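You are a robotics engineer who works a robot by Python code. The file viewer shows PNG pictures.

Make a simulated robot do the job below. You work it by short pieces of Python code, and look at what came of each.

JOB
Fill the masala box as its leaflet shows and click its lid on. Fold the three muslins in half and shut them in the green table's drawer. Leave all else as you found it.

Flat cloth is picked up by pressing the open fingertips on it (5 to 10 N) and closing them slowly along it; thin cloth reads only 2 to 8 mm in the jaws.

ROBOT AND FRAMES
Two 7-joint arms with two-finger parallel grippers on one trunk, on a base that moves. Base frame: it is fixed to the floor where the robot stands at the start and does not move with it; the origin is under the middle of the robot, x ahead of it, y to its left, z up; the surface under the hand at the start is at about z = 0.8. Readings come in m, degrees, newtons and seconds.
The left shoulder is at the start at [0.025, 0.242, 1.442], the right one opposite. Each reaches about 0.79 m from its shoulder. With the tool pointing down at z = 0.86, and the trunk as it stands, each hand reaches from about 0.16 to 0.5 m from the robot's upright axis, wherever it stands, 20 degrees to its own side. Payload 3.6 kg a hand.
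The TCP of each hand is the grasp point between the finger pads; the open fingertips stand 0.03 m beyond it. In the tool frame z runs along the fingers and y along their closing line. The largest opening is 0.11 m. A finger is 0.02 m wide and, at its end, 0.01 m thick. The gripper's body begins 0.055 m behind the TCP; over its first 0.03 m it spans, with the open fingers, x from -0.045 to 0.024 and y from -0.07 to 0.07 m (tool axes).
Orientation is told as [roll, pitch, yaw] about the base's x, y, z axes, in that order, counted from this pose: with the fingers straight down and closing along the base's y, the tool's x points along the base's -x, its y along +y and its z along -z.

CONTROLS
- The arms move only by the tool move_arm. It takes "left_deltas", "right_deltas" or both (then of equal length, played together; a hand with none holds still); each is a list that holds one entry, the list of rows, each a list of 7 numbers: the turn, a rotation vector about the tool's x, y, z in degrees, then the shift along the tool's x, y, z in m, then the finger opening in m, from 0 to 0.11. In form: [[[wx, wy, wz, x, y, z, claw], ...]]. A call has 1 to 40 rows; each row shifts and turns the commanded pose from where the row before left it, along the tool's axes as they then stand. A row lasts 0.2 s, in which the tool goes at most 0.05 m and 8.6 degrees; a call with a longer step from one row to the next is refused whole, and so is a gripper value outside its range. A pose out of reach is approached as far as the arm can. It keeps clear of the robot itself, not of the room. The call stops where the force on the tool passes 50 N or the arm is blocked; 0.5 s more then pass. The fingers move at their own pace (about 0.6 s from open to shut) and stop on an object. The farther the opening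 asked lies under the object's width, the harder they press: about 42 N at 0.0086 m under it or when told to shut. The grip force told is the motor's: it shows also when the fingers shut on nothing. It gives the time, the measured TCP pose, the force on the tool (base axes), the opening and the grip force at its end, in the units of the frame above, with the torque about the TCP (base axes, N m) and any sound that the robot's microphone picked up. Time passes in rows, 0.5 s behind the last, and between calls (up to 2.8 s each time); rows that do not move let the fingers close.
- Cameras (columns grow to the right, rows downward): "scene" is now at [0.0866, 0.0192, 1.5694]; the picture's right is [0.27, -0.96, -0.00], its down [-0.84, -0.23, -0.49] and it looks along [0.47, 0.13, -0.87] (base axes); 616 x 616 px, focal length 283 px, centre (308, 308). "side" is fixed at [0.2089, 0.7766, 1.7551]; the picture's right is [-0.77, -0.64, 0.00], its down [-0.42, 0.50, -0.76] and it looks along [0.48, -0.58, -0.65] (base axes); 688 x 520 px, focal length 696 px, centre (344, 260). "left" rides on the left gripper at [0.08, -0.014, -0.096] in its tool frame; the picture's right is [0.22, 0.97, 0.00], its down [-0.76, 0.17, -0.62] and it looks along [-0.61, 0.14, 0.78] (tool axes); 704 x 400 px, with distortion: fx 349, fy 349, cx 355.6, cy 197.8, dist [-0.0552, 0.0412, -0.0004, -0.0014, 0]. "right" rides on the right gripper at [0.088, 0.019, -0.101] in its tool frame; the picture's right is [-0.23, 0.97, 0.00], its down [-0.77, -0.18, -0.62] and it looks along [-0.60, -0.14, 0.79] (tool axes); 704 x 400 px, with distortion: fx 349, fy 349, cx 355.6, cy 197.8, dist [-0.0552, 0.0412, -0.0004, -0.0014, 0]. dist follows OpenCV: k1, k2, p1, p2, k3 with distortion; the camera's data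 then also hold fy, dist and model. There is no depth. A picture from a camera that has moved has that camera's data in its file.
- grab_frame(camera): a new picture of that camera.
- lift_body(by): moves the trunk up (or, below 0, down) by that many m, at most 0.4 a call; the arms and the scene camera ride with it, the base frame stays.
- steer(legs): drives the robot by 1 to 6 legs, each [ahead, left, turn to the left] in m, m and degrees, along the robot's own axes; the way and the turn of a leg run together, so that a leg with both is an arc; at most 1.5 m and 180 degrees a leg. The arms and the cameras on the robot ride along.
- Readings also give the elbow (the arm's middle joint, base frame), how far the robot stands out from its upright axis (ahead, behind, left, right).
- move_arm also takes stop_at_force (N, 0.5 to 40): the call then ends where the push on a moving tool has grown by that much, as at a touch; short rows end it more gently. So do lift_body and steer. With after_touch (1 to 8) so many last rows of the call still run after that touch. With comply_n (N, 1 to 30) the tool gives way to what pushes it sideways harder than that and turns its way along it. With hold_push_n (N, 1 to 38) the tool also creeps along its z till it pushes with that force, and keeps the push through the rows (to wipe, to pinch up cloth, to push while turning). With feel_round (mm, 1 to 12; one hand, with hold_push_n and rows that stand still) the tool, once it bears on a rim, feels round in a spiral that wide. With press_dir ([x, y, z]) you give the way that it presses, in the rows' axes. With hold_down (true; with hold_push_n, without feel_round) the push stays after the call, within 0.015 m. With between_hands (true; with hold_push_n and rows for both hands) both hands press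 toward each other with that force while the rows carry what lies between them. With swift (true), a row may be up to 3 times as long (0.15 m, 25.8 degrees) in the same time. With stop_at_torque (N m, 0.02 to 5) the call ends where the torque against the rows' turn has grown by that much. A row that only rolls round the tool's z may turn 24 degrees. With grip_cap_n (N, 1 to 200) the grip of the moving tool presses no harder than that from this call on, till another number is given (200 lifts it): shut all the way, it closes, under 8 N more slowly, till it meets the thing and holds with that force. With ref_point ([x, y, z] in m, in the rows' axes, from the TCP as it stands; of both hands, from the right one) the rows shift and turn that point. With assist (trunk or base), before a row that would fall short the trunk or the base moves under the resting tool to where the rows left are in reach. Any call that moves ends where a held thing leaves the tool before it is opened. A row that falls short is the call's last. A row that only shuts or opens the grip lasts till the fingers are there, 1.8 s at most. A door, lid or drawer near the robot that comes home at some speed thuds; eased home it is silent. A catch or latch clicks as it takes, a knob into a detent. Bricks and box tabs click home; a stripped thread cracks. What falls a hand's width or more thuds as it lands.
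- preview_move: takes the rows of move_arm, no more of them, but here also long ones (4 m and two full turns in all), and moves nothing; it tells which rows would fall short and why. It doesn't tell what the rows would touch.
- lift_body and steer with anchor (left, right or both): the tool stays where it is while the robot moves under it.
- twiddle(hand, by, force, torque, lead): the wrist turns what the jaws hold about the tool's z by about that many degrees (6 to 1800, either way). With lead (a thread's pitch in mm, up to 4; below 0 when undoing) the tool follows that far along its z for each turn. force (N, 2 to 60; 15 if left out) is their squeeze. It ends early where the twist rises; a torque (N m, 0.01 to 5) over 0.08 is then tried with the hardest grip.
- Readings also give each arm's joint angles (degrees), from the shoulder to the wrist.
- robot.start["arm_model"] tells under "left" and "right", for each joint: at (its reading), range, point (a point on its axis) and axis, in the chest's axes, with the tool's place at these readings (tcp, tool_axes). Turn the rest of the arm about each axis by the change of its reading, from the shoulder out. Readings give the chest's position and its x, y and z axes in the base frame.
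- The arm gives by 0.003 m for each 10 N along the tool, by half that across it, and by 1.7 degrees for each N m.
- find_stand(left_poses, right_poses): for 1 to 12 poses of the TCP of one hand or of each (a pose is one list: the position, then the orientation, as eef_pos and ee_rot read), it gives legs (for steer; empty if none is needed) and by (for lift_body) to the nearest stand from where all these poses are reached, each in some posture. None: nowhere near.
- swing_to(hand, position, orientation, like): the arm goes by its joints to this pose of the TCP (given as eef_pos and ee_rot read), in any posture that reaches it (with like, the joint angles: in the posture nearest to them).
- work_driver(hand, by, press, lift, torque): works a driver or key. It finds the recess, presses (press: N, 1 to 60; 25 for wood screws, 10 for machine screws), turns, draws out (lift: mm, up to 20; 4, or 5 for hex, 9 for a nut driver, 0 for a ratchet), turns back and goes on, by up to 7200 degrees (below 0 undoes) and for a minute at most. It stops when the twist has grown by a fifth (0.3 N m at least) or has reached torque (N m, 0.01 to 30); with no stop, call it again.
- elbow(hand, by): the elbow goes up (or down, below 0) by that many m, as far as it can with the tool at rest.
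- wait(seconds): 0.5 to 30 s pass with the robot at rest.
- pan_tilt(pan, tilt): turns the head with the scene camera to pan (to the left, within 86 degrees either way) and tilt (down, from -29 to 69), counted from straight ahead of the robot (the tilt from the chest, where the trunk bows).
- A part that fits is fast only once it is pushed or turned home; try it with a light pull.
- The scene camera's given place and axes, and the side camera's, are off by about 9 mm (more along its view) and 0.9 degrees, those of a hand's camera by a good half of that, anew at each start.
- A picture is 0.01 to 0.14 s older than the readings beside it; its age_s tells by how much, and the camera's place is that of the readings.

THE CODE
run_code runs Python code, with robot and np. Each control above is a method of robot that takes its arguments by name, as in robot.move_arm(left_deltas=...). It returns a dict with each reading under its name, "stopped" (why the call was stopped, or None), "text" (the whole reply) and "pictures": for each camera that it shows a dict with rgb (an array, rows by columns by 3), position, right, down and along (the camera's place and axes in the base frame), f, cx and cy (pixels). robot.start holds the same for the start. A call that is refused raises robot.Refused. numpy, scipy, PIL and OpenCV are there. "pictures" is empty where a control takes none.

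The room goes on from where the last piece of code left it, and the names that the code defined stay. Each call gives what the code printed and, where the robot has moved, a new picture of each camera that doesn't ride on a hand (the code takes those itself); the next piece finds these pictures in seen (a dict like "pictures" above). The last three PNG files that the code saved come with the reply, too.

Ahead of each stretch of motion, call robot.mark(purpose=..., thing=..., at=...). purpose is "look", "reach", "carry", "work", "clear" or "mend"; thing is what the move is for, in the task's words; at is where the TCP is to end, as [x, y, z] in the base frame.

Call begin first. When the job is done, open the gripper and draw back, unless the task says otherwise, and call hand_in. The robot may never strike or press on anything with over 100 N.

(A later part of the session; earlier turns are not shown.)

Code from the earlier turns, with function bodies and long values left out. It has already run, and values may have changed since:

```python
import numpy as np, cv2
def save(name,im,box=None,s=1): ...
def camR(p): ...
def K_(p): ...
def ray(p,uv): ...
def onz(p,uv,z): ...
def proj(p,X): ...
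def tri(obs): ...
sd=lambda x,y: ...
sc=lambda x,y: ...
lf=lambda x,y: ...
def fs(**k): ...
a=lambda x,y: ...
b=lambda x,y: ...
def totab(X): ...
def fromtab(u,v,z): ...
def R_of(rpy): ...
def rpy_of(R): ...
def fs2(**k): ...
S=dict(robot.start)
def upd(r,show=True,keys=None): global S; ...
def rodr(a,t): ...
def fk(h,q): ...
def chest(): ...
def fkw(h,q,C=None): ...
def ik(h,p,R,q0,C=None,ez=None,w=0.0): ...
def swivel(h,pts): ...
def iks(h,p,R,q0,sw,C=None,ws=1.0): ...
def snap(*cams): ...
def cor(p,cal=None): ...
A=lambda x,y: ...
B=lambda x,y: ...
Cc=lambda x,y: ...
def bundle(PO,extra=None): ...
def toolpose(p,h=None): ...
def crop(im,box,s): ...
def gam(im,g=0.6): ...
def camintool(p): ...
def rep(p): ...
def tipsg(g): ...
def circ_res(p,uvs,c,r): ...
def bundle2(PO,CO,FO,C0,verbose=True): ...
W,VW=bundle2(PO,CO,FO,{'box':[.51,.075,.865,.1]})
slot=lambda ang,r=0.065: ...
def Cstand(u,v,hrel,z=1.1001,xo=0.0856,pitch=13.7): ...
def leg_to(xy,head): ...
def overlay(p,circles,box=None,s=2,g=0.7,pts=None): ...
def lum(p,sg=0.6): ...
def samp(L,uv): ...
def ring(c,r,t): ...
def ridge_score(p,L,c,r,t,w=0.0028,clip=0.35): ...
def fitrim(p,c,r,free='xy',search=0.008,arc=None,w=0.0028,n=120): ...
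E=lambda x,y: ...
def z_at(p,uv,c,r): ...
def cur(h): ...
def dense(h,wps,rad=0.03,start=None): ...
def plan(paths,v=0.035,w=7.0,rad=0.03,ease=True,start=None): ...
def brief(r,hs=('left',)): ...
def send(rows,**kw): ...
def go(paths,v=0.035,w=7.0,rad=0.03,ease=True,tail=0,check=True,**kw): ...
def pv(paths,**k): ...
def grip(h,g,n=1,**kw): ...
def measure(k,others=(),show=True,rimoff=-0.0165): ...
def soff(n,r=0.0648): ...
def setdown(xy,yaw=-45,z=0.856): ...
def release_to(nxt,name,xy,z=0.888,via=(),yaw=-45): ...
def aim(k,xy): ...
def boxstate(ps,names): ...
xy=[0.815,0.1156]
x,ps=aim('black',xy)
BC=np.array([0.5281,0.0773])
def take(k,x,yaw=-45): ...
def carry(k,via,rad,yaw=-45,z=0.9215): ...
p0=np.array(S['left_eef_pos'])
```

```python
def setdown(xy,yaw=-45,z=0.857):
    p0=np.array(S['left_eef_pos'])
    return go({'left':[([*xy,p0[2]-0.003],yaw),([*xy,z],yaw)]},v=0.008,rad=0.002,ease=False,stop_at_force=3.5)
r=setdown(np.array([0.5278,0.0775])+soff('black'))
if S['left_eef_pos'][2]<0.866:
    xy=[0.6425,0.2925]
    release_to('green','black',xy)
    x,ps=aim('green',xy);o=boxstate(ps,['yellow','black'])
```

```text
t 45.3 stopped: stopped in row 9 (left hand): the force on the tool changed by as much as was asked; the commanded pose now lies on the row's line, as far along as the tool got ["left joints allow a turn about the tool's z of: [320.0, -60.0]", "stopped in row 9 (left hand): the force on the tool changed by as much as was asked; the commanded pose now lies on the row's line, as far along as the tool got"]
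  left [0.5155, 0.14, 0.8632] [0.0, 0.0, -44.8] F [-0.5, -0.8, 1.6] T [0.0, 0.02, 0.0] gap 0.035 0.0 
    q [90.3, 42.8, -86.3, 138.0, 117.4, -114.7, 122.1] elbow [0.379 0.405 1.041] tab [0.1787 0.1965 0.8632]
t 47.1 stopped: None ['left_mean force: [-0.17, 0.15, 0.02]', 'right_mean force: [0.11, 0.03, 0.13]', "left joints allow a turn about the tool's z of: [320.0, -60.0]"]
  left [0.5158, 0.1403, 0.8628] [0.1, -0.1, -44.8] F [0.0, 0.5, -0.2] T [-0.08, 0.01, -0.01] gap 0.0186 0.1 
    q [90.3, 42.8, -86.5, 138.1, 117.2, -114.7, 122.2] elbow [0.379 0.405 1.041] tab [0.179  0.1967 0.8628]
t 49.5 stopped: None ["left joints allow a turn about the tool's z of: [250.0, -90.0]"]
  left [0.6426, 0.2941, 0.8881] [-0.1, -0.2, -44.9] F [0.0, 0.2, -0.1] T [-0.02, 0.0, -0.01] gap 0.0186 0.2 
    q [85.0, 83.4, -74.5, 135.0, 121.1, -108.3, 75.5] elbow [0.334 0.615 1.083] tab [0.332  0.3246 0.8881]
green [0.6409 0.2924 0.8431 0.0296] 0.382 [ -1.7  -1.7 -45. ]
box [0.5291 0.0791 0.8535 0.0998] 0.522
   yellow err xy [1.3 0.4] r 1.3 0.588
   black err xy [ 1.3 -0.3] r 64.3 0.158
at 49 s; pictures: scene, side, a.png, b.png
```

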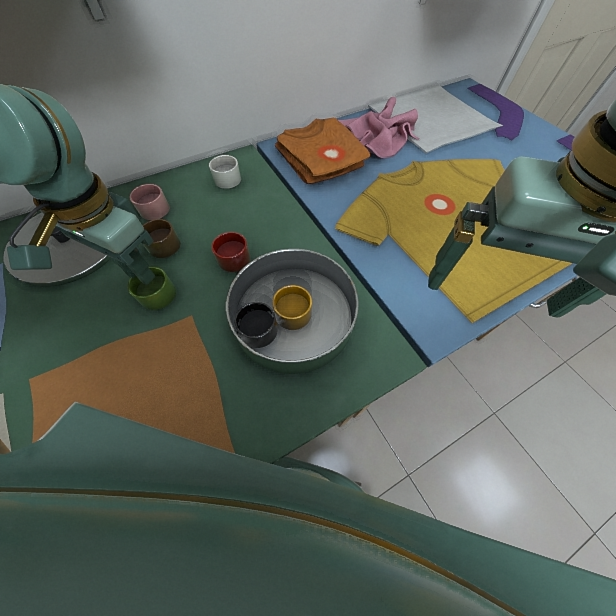

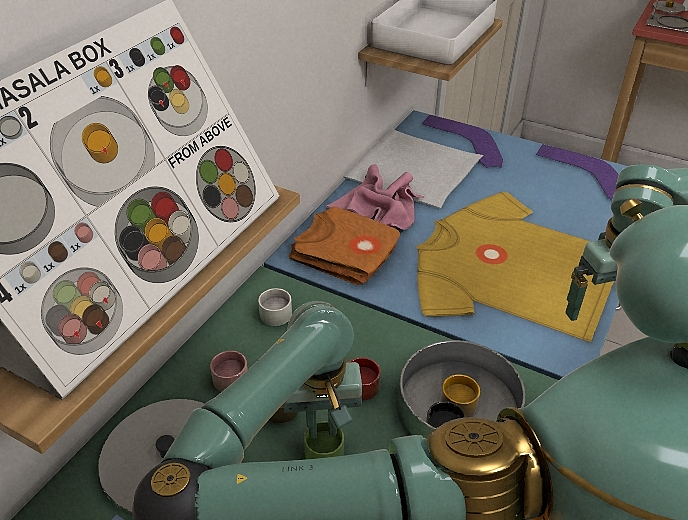

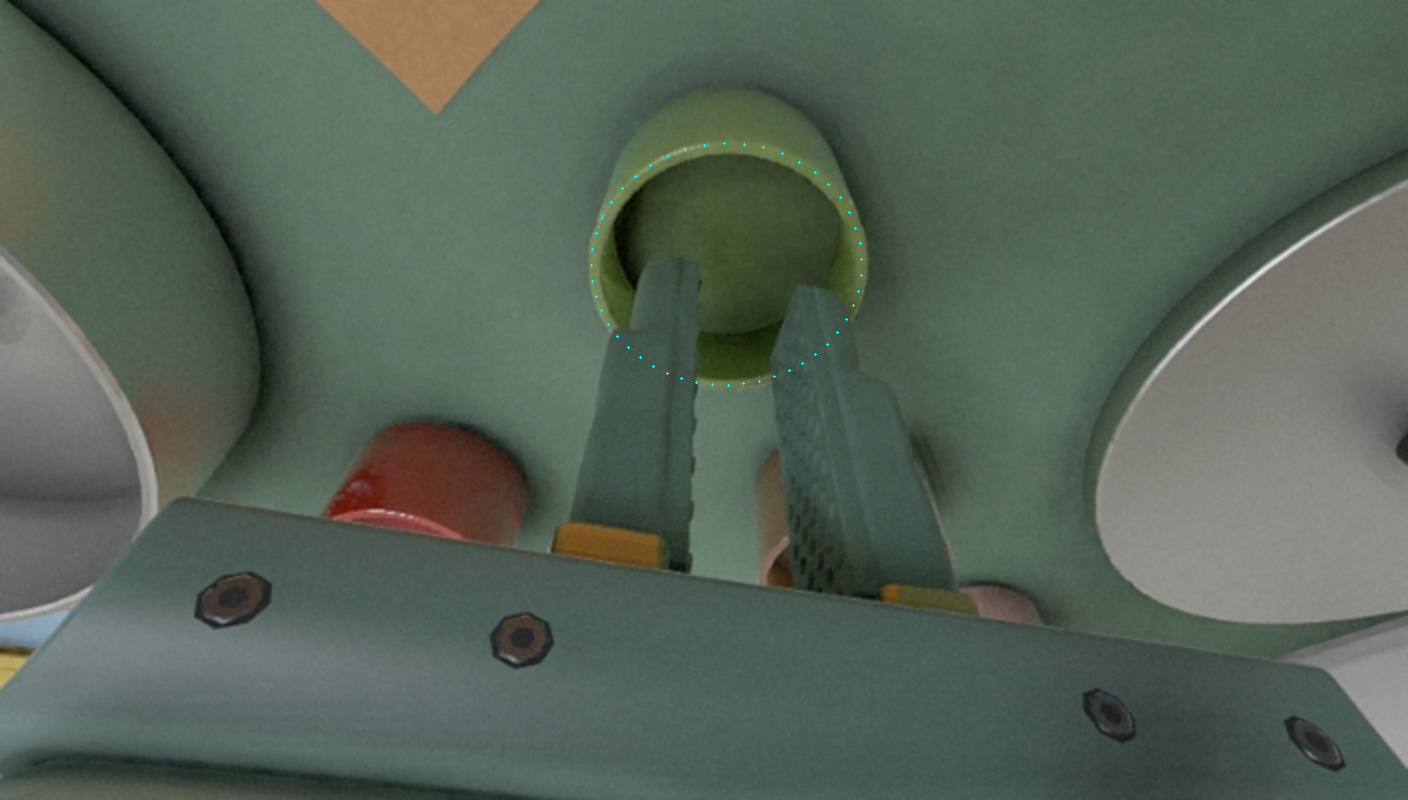

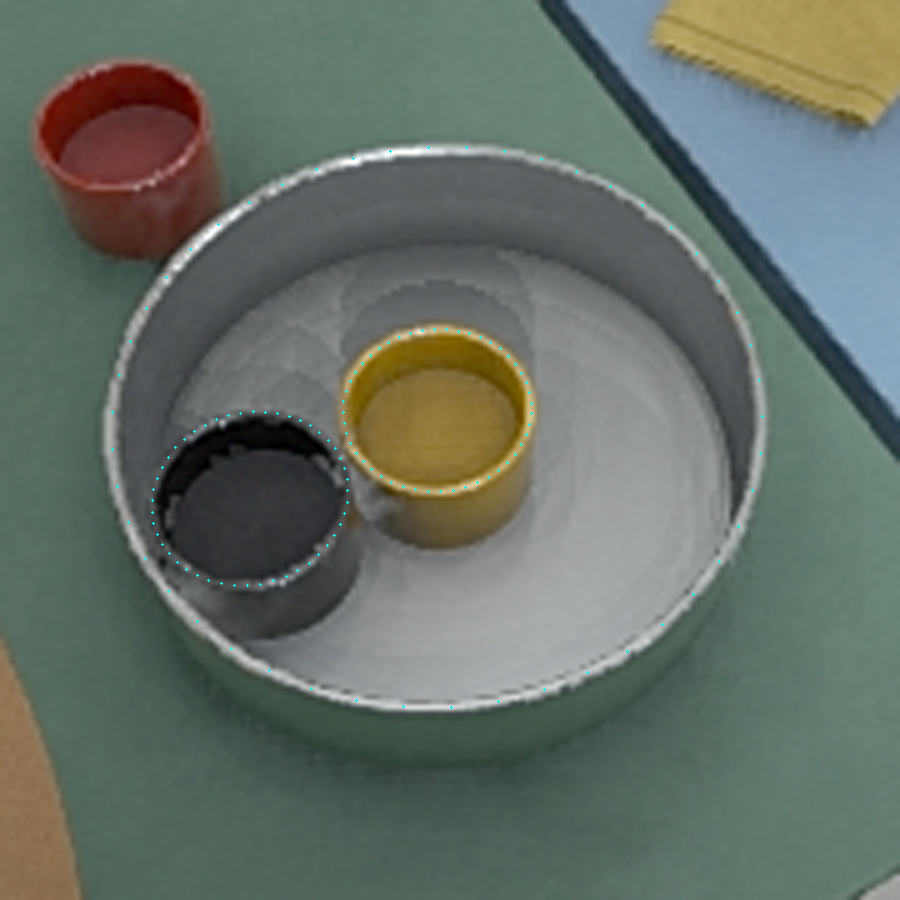

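```python
BC=np.array([0.5279,0.0775])
def take(k,x,yaw=-45):
    r=go({'left':[([x[0],x[1],0.8593],yaw,0.018)]},v=0.012,stop_at_force=5)
    assert r['stopped'] is None
    r=send({'left':[[0,0,0,0,0,0.0001,0.028],[0,0,0,0,0,-0.0001,0.035],[0,0,0,0,0,0.0001,0.040],[0,0,0,0,0,-0.0001,0.040]]})
    assert 0.033<S['left_finger_gap']<0.038
def over(k,others):
    Q=snap('left');pl=cor(Q['left']);t=np.array(S['left_eef_pos'])
    bx,sb=fitrim(pl,[*BC,0.8535],0.0998,'xyz',search=0.005,n=240);cs=[bx,[*t[:2],t[2]-0.0165,0.0296]]
    print('box',bx,sb,'tcp-slot',((t[:2]-bx[:2]-soff(k))*1000).round(1),'r',np.linalg.norm(t[:2]-bx[:2]).round(4))
    for n in others:
        cx,s_=fitrim(pl,[*(bx[:2]+soff(n)),bx[2]-0.008],0.0296,'xy',search=0.003);cs.append(cx)
        print('  ',n,'err',(1000*((cx-bx)[:2]-soff(n))).round(1),'dist to tcp',round(1000*np.linalg.norm(cx[:2]-t[:2]),1),s_)
    save('a.png',overlay(pl,cs));return bx
take('green',x)
p0=np.array(S['left_eef_pos'])
carry('green',[([*p0[:2],0.937],-45)],[0.03])
bx=over('green',['yellow','black'])
```

```text
t 51.2 stopped: None ["left joints allow a turn about the tool's z of: [240.0, -100.0]"]
  left [0.64, 0.2916, 0.8588] [-0.1, -0.2, -44.9] F [-0.2, -0.1, 0.3] T [0.01, -0.03, 0.01] gap 0.0186 0.0 
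    q [80.7, 82.5, -76.5, 134.7, 113.6, -103.1, 73.8] elbow [0.335 0.612 1.076] tab [0.329  0.3226 0.8588]
t 56.9 stopped: None ["left joints allow a turn about the tool's z of: [240.0, -100.0]"]
  left [0.6402, 0.2914, 0.8591] [-0.4, 0.3, -44.9] F [0.2, 0.0, 1.2] T [-0.02, 0.0, 0.01] gap 0.035 0.0 
    q [80.8, 82.3, -76.4, 134.2, 114.3, -103.4, 73.7] elbow [0.336 0.611 1.076] tab [0.3291 0.3224 0.8591]
t 59.6 stopped: None ["left joints allow a turn about the tool's z of: [310.0, -100.0]"]
  left [0.5758, 0.1196, 0.9208] [0.6, -0.1, -45.3] F [-0.2, 0.0, -0.7] T [0.0, -0.03, 0.0] gap 0.035 0.1 
    q [97.8, 44.1, -80.4, 127.0, 130.9, -120.5, 112.8] elbow [0.384 0.409 1.076] tab [0.2342 0.1653 0.9208]
box [0.527  0.0779 0.8539 0.0998] 0.113 tcp-slot [-0.4 -0.5] r 0.0642
   yellow err [ 0.9 -0.6] dist to tcp 63.9 0.458
   black err [-0.9 -1.4] dist to tcp 65.0 0.05
at 60 s; pictures: scene, side, a.png
```

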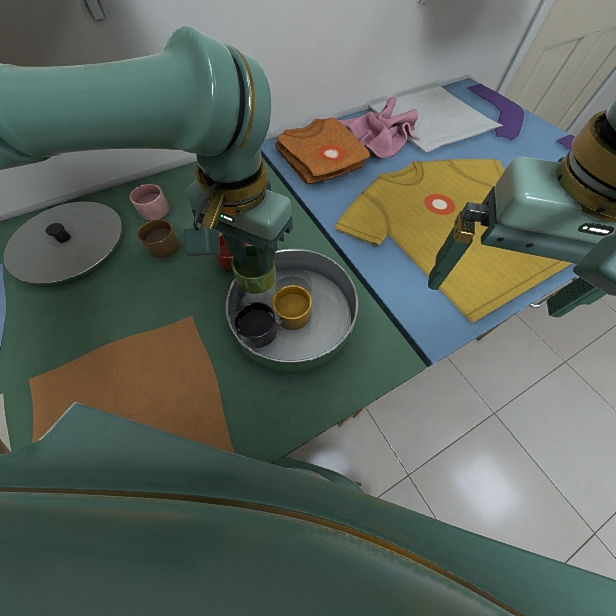

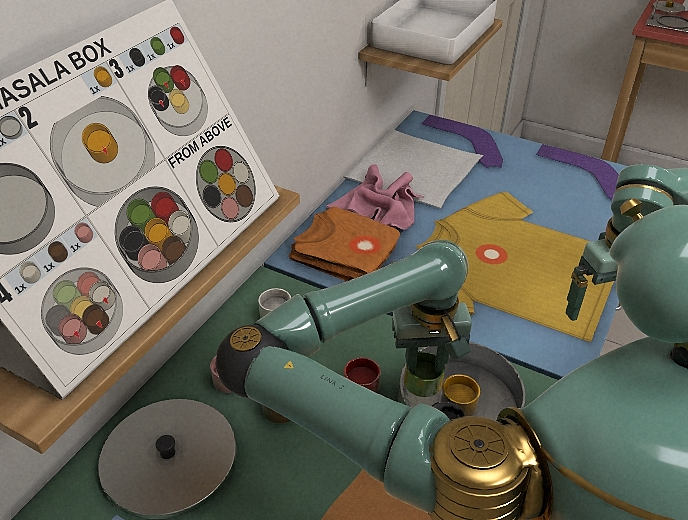

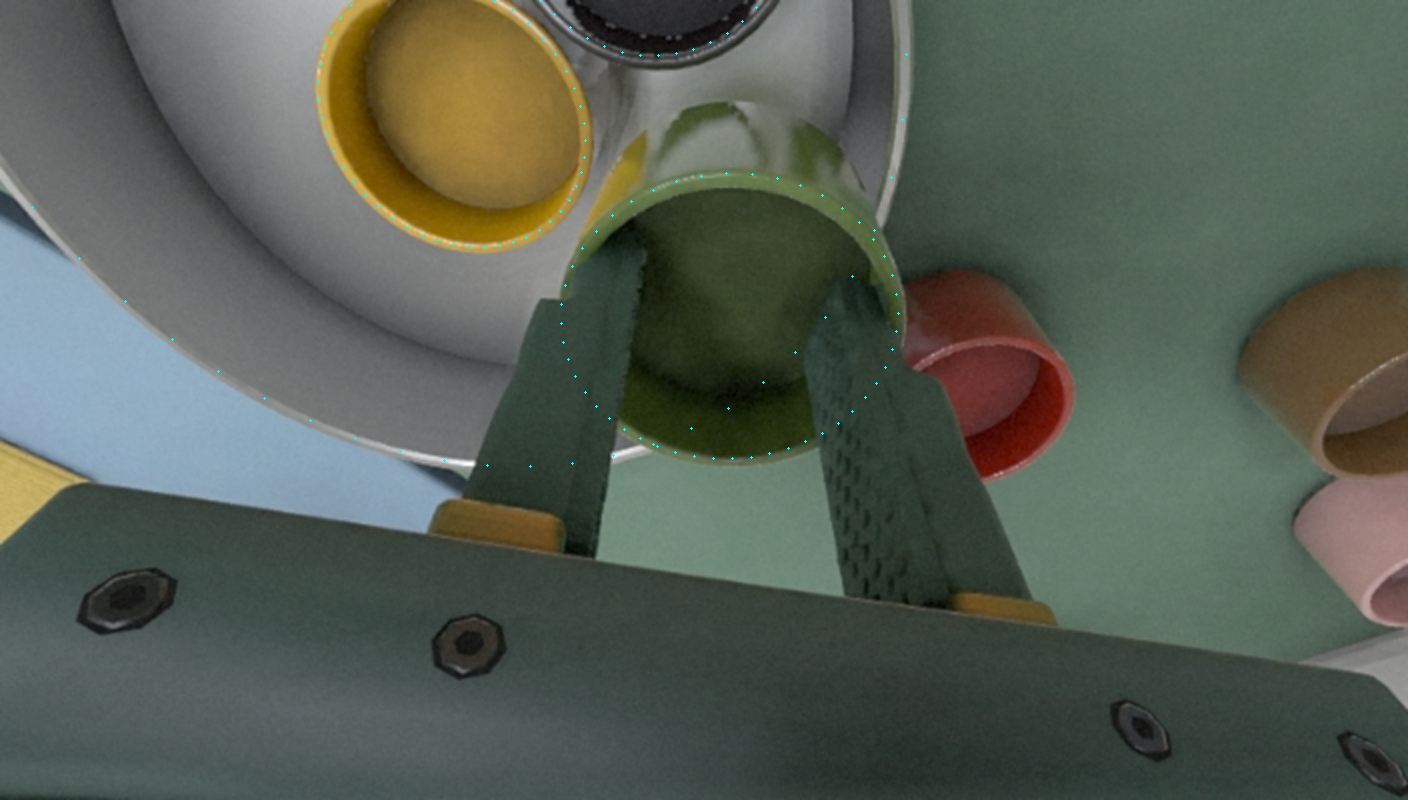

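```python
r=setdown(BC+soff('green')+[0,0.0002])
if S['left_eef_pos'][2]<0.866:
    xy=[0.679,0.1497]
    release_to('red','green',xy)
    x,ps=aim('red',xy);o=boxstate(ps,['yellow','black','green'])
```

```text
t 62.9 stopped: stopped in row 9 (left hand): the force on the tool changed by as much as was asked; the commanded pose now lies on the row's line, as far along as the tool got ["left joints allow a turn about the tool's z of: [300.0, -70.0]", "stopped in row 9 (left hand): the force on the tool changed by as much as was asked; the commanded pose now lies on the row's line, as far along as the tool got"]
  left [0.578, 0.1196, 0.8631] [-0.2, 0.1, -44.8] F [0.0, 0.4, 1.8] T [-0.1, 0.08, 0.0] gap 0.035 0.1 
    q [86.8, 44.5, -80.0, 126.0, 118.7, -117.1, 108.9] elbow [0.378 0.417 1.031] tab [0.2364 0.1649 0.8631]
t 65.1 stopped: None ['left_mean force: [0.03, 0.05, 0.29]', 'right_mean force: [0.0, 0.09, 0.07]', "left joints allow a turn about the tool's z of: [300.0, -70.0]"]
  left [0.578, 0.12, 0.863] [-0.2, 0.0, -44.7] F [0.2, 0.5, 0.3] T [-0.05, 0.02, 0.0] gap 0.0183 0.0 
    q [88.2, 44.7, -81.4, 126.3, 118.4, -115.7, 108.5] elbow [0.379 0.417 1.036] tab [0.2364 0.1653 0.863 ]
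t 66.8 stopped: None ["left joints allow a turn about the tool's z of: [280.0, -90.0]"]
  left [0.6794, 0.1499, 0.8884] [-0.2, -0.2, -45.3] F [0.1, 0.0, 0.0] T [0.0, 0.02, 0.0] gap 0.0183 0.2 
    q [88.4, 53.1, -74.6, 113.5, 123.1, -118.6, 87.9] elbow [0.382 0.463 1.05 ] tab [0.3416 0.1761 0.8884]
red [0.6788 0.1496 0.8424 0.0296] 0.407 [ -0.6  -0.3 -46. ]
box [0.5289 0.079  0.8535 0.0998] 0.488
   yellow err xy [1.3 0.3] r 1.3 0.605
   black err xy [ 1.3 -0.9] r 63.7 0.206
   green err xy [2.3 0.8] r 67.1 0.477
at 67 s; pictures: scene, side, a.png, b.png
```

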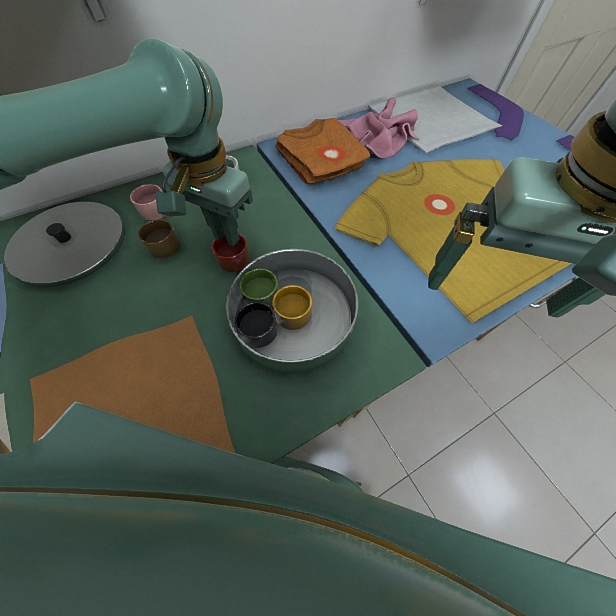

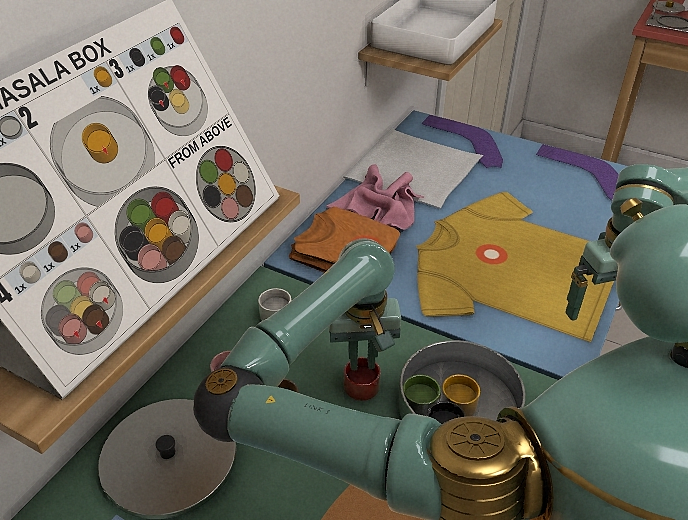

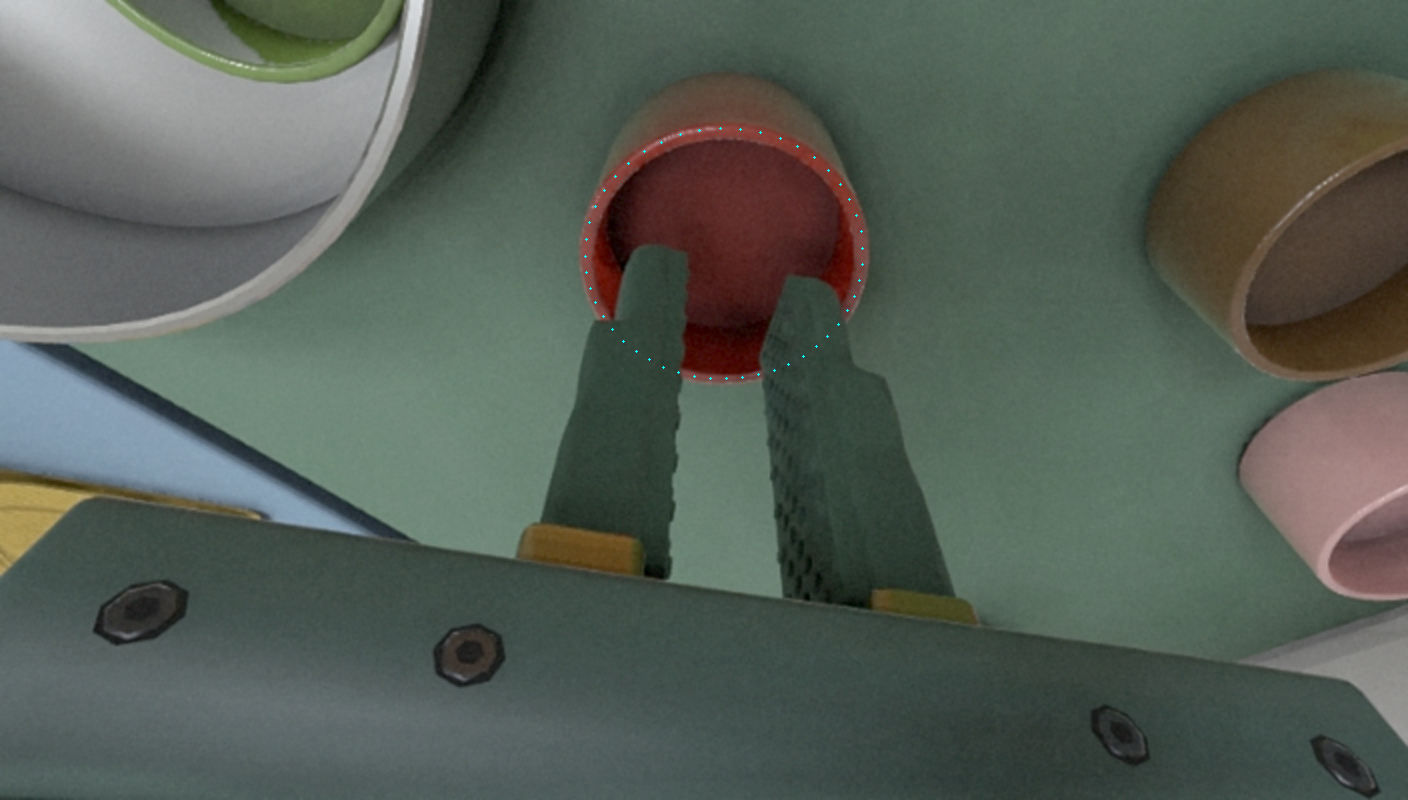

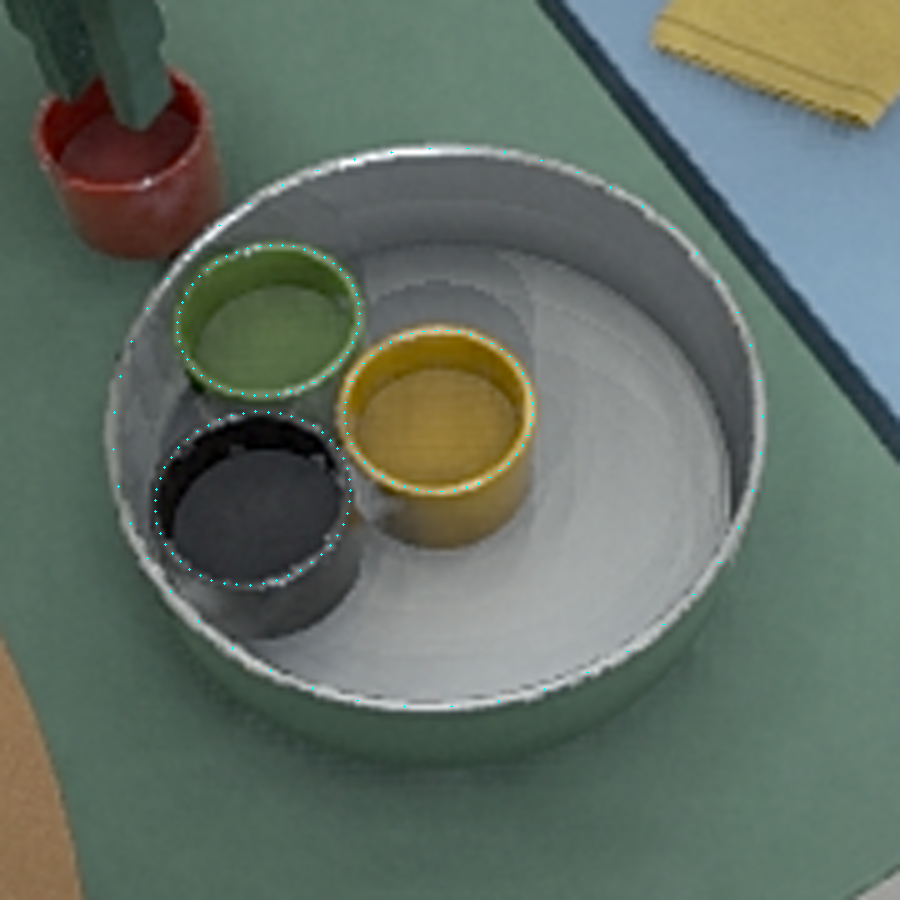

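```python
BC=np.array([0.5273,0.0775])
take('red',x)
p0=np.array(S['left_eef_pos'])
carry('red',[([*p0[:2],0.937],-45)],[0.02])
bx=over('red',['yellow','green'])
```

```text
t 68.7 stopped: None ["left joints allow a turn about the tool's z of: [280.0, -90.0]"]
  left [0.6784, 0.1484, 0.8589] [0.3, 0.2, -44.7] F [0.0, 0.4, 0.2] T [-0.03, -0.02, 0.0] gap 0.0183 0.0 
    q [84.6, 52.3, -75.2, 112.7, 117.7, -115.8, 86.8] elbow [0.379 0.461 1.035] tab [0.3404 0.1748 0.8589]
t 74.7 stopped: None ["left joints allow a turn about the tool's z of: [280.0, -90.0]"]
  left [0.6785, 0.1489, 0.8588] [0.1, 0.3, -44.8] F [-0.3, 0.5, 1.4] T [-0.06, 0.0, -0.01] gap 0.035 0.0 
    q [84.5, 52.4, -75.1, 112.7, 117.8, -115.7, 86.6] elbow [0.379 0.461 1.034] tab [0.3405 0.1752 0.8588]
t 76.9 stopped: None ["left joints allow a turn about the tool's z of: [310.0, -110.0]"]
  left [0.5876, 0.0559, 0.9218] [0.4, -0.2, -45.3] F [0.1, 0.3, -0.4] T [-0.04, 0.01, 0.0] gap 0.035 0.0 
    q [99.7, 33.5, -82.3, 113.8, 129.4, -119.3, 109.6] elbow [0.372 0.352 1.081] tab [0.2341 0.1006 0.9218]
box [0.528  0.0764 0.8538 0.0998] 0.178 tcp-slot [-1.5  1. ] r 0.0631
   yellow err [-0.7  1.1] dist to tcp 64.1 0.089
   green err [0.2 0.8] dist to tcp 64.3 0.245
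at 77 s; pictures: scene, side, a.png
```

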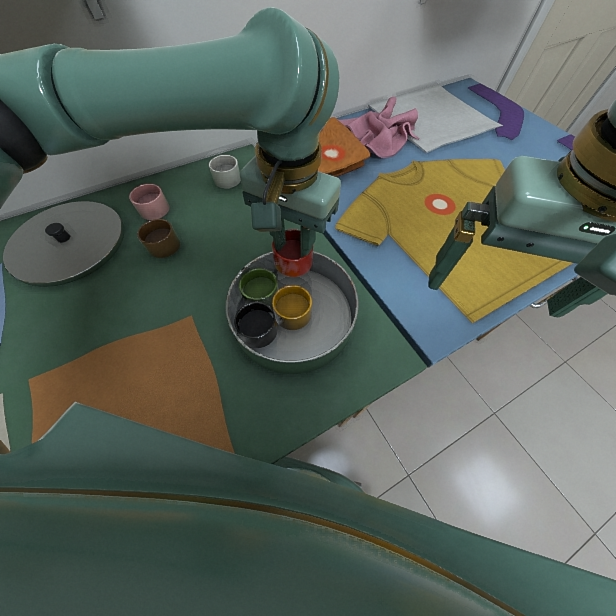

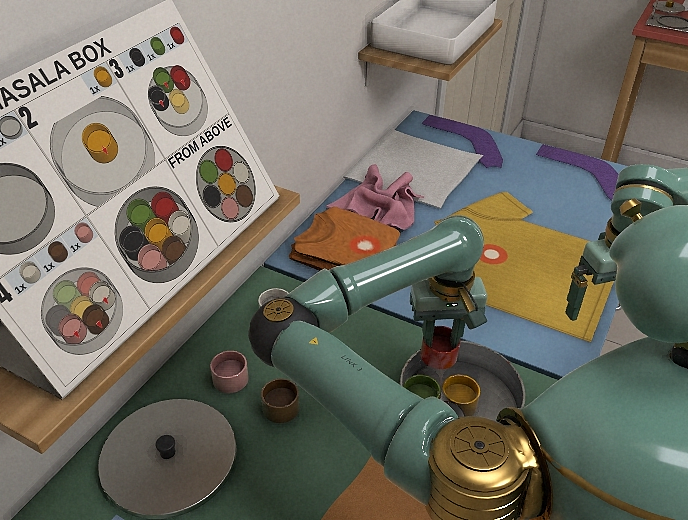

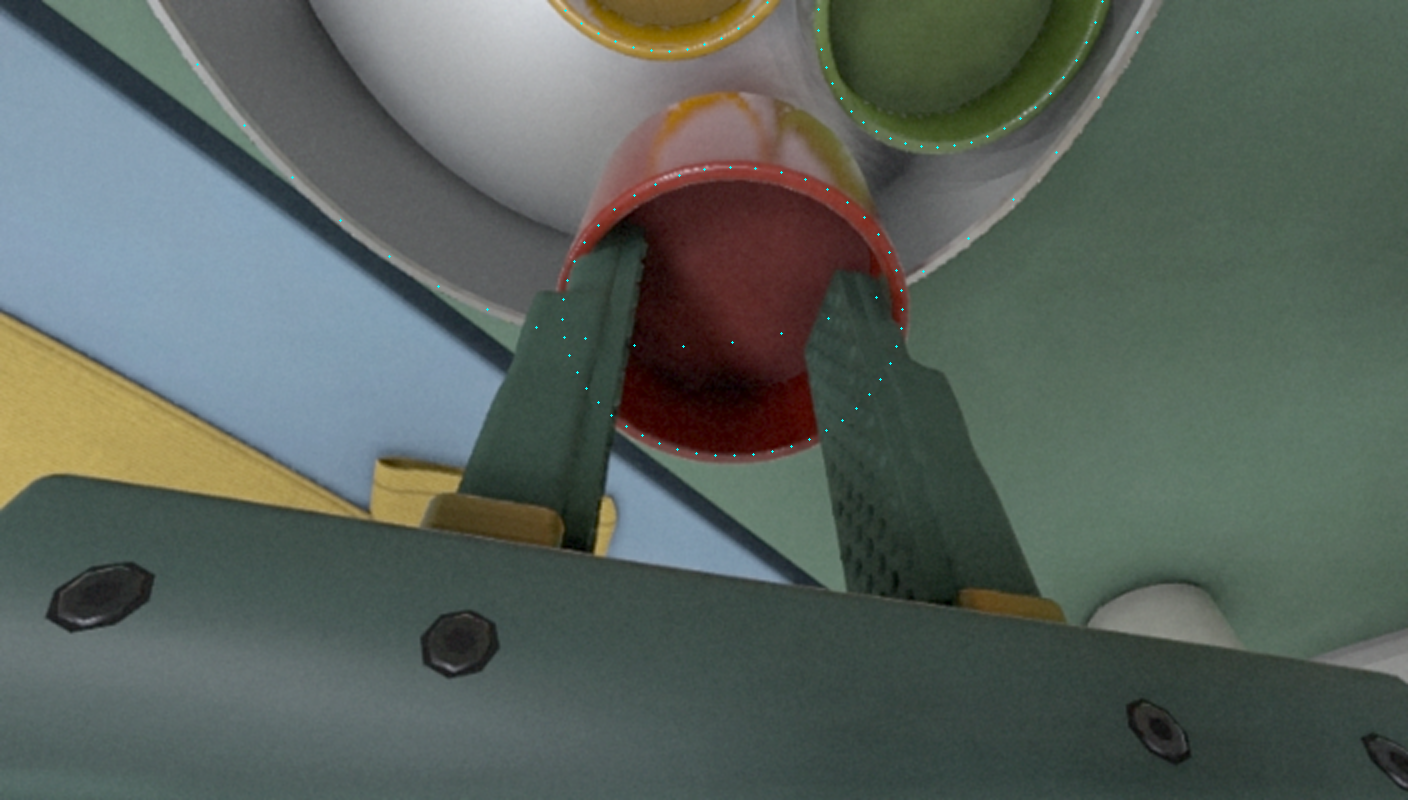

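```python
r=setdown(np.array([0.5277,0.0768])+soff('red'))
xy=np.array([0.9147,0.118]);p0=np.array(S['left_eef_pos'])
print('shoulder',totab(fkw('left',S['left_joint angles'])[2][1]))
pv({'left':[([*p0[:2],0.91],None),([0.72,0.08,0.90],-45),([*xy,0.886],-45),([*xy,0.859],-45)]})
q=S['left_joint angles']
for z in (0.886,0.859):
    q,e,pts=iks('left',np.array([*xy,z]),R_of([0,0,-45]),q,80);print(q,e,totab(pts[3]),np.linalg.norm(pts[5]-pts[1]))
```

```text
t 80.2 stopped: stopped in row 9 (left hand): the force on the tool changed by as much as was asked; the commanded pose now lies on the row's line, as far along as the tool got ["left joints allow a turn about the tool's z of: [300.0, -70.0]", "stopped in row 9 (left hand): the force on the tool changed by as much as was asked; the commanded pose now lies on the row's line, as far along as the tool got"]
  left [0.5882, 0.0554, 0.8626] [-0.4, 0.1, -44.7] F [-0.3, 0.5, -1.0] T [-0.06, -0.04, 0.0] gap 0.035 0.1 
    q [89.8, 33.6, -81.9, 112.9, 118.4, -115.9, 106.3] elbow [0.368 0.358 1.034] tab [0.2346 0.1    0.8626]
shoulder [0.0728 0.4423 1.0965]
14 every row is in reach
[  99.7054   20.0699  -78.9361   20.5441  114.8585 -109.4174   24.7627] 6.831407842556177e-13 [0.3435 0.2852 1.0815] 0.6007329221805495
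[  97.4611   17.8044  -78.4038   15.8316  112.307  -105.287    20.3467] 6.413922903818962e-13 [0.3365 0.2753 1.0696] 0.60226246929088
at 80 s; pictures: scene, side
```

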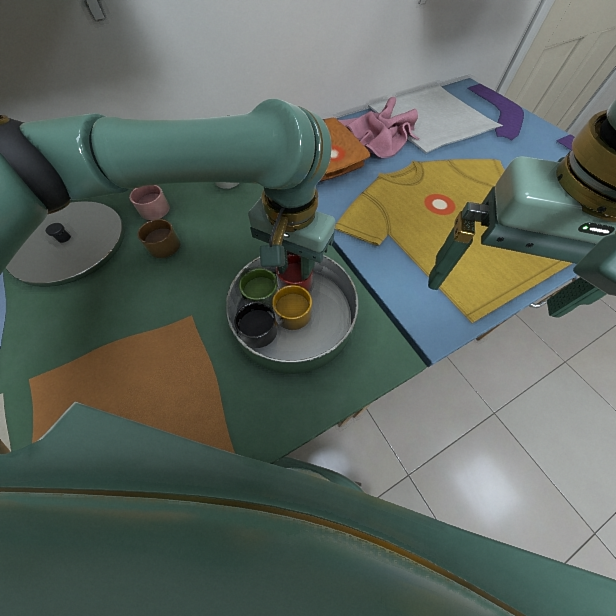

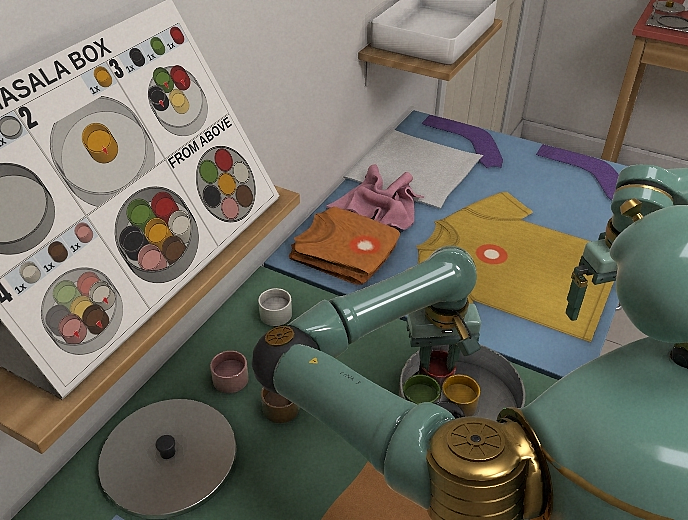

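```python
release_to('white','red',xy,z=0.884,via=[([0.70,0.075,0.892],-45)])
x,ps=aim('white',xy);o=boxstate(ps,['yellow','black','green','red'])
```

```text
t 81.2 stopped: None ['left_mean force: [-0.08, 0.09, 0.12]', 'right_mean force: [0.1, 0.13, 0.03]', "left joints allow a turn about the tool's z of: [300.0, -70.0]"]
  left [0.5887, 0.0548, 0.8619] [-0.4, 0.3, -44.8] F [-0.5, 0.0, -0.5] T [0.01, -0.07, -0.01] gap 0.018 0.0 
    q [89.8, 33.5, -81.9, 112.6, 118.5, -115.8, 106.1] elbow [0.368 0.358 1.034] tab [0.235  0.0993 0.8619]
t 84.3 stopped: None ["left joints allow a turn about the tool's z of: [200.0, -140.0]"]
  left [0.9141, 0.1195, 0.8859] [0.0, 0.0, -44.9] F [-0.2, -0.2, -0.1] T [0.01, -0.05, -0.01] gap 0.018 0.0 
    q [96.7, 20.8, -65.1, 23.6, 104.2, -113.6, 27.6] elbow [0.346 0.291 1.074] tab [0.5667 0.103  0.8859]
white [0.9139 0.1168 0.8417 0.0296] 0.437 [ -0.2  -2.7 -44.2]
box [0.5291 0.0792 0.8535 0.0998] 0.499
   yellow err xy [1.2 0.3] r 1.2 0.62
   black err xy [ 1.3 -0.9] r 63.7 0.252
   green err xy [2.3 0.6] r 67.0 0.482
   red err xy [ 0.9 -0.3] r 65.8 0.341
at 84 s; pictures: scene, side, a.png, b.png
```

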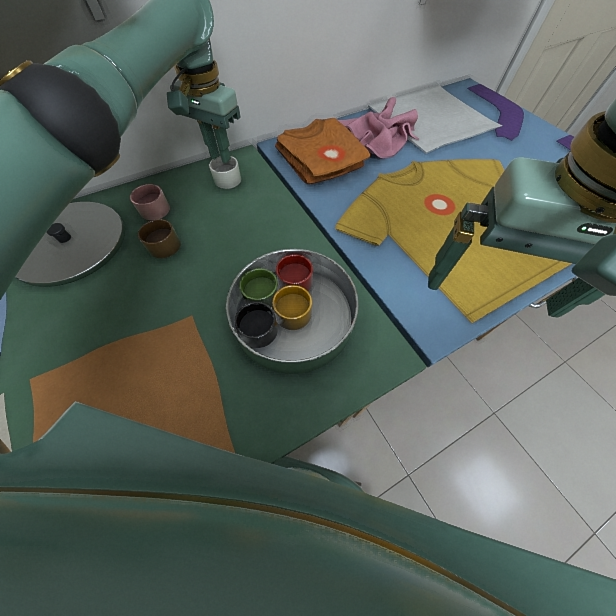

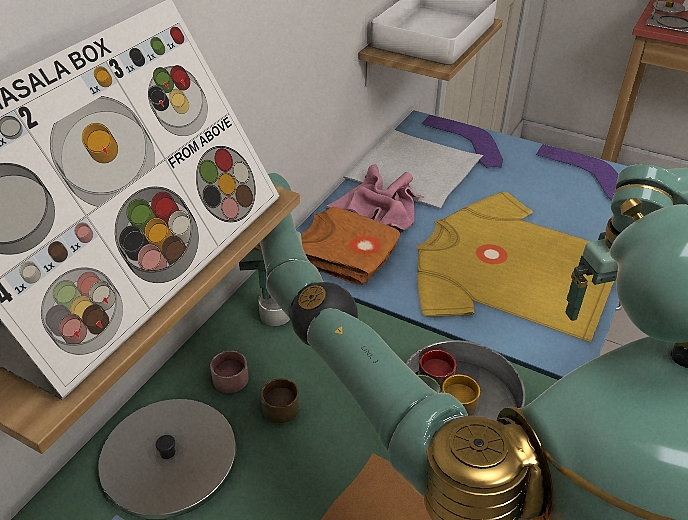

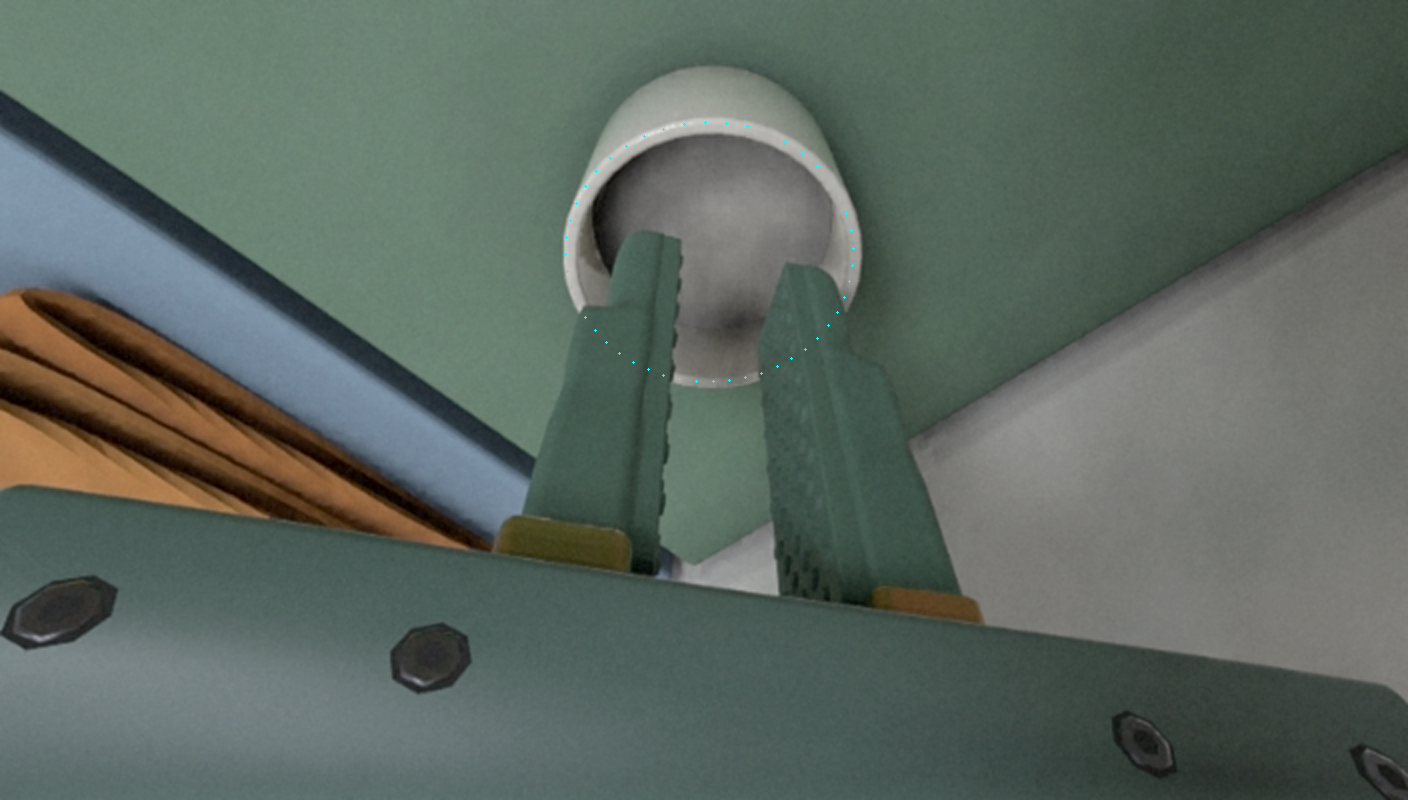

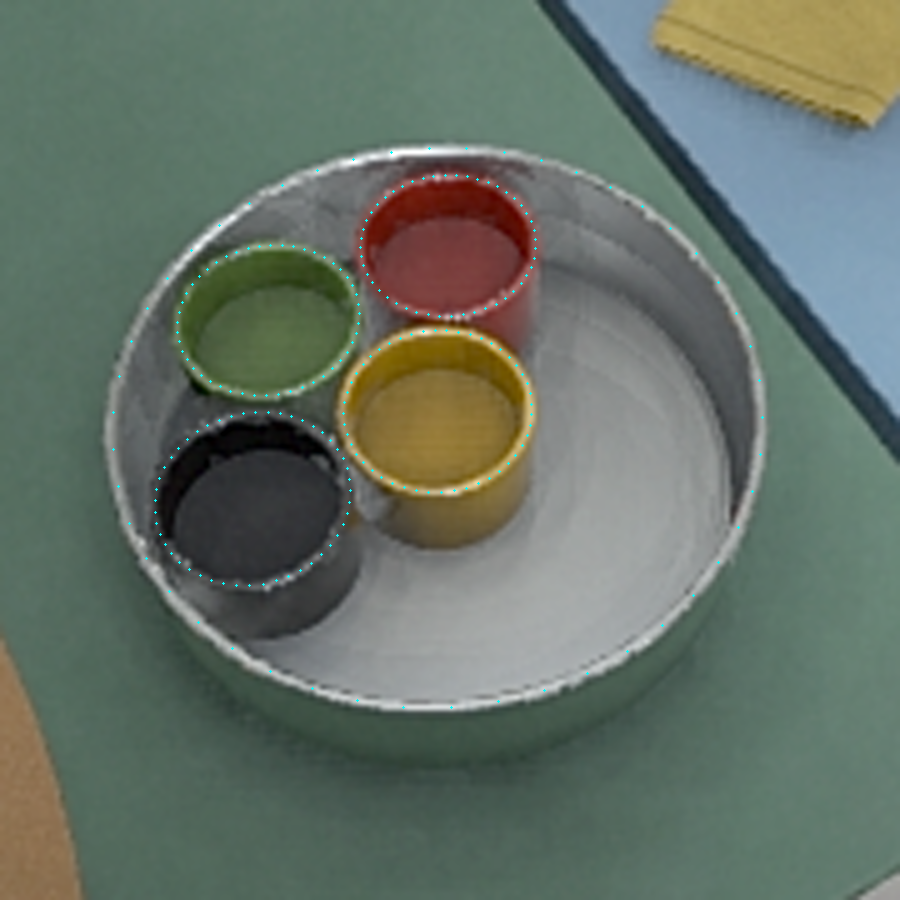

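```python
BC=np.array([0.5277,0.0768])
take('white',x)
p0=np.array(S['left_eef_pos'])
carry('white',[([*p0[:2],0.876],-45),(fromtab(0.42,0.08,0.88),-45),(fromtab(0.335,0.072,0.937),-45)],[0.008,0.025,0.025])
bx=over('white',['yellow','red'])
```

```text
t 85.8 stopped: None ["left joints allow a turn about the tool's z of: [190.0, -160.0]"]
  left [0.9144, 0.116, 0.8594] [0.2, -0.1, -44.8] F [0.2, 0.1, 0.1] T [0.01, 0.03, 0.01] gap 0.018 0.1 
    q [95.5, 17.7, -65.5, 17.4, 101.1, -108.0, 22.2] elbow [0.337 0.277 1.066] tab [0.5664 0.0995 0.8594]
t 91.8 stopped: None ["left joints allow a turn about the tool's z of: [190.0, -160.0]"]
  left [0.9145, 0.1156, 0.859] [0.1, 0.0, -45.1] F [0.2, 0.2, -0.6] T [-0.02, 0.03, 0.0] gap 0.035 0.0 
    q [96.0, 18.3, -68.6, 18.3, 104.1, -107.8, 22.5] elbow [0.339 0.278 1.065] tab [0.5664 0.0991 0.859 ]
t 95.7 stopped: None ["left joints allow a turn about the tool's z of: [320.0, -120.0]"]
  left [0.5393, 0.0134, 0.9209] [0.0, -0.2, -45.2] F [0.1, 0.1, -0.7] T [0.0, 0.02, 0.01] gap 0.035 0.1 
    q [100.3, 23.1, -83.8, 111.0, 128.3, -117.6, 116.4] elbow [0.351 0.3   1.084] tab [0.1788 0.0677 0.9209]
box [0.5275 0.077  0.8531 0.0998] 0.173 tcp-slot [-0.1  0.1] r 0.0647
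   yellow err [0.4 1.2] dist to tcp 65.8 0.316
   red err [-0.1  0. ] dist to tcp 64.8 0.411
at 96 s; pictures: scene, side, a.png
```

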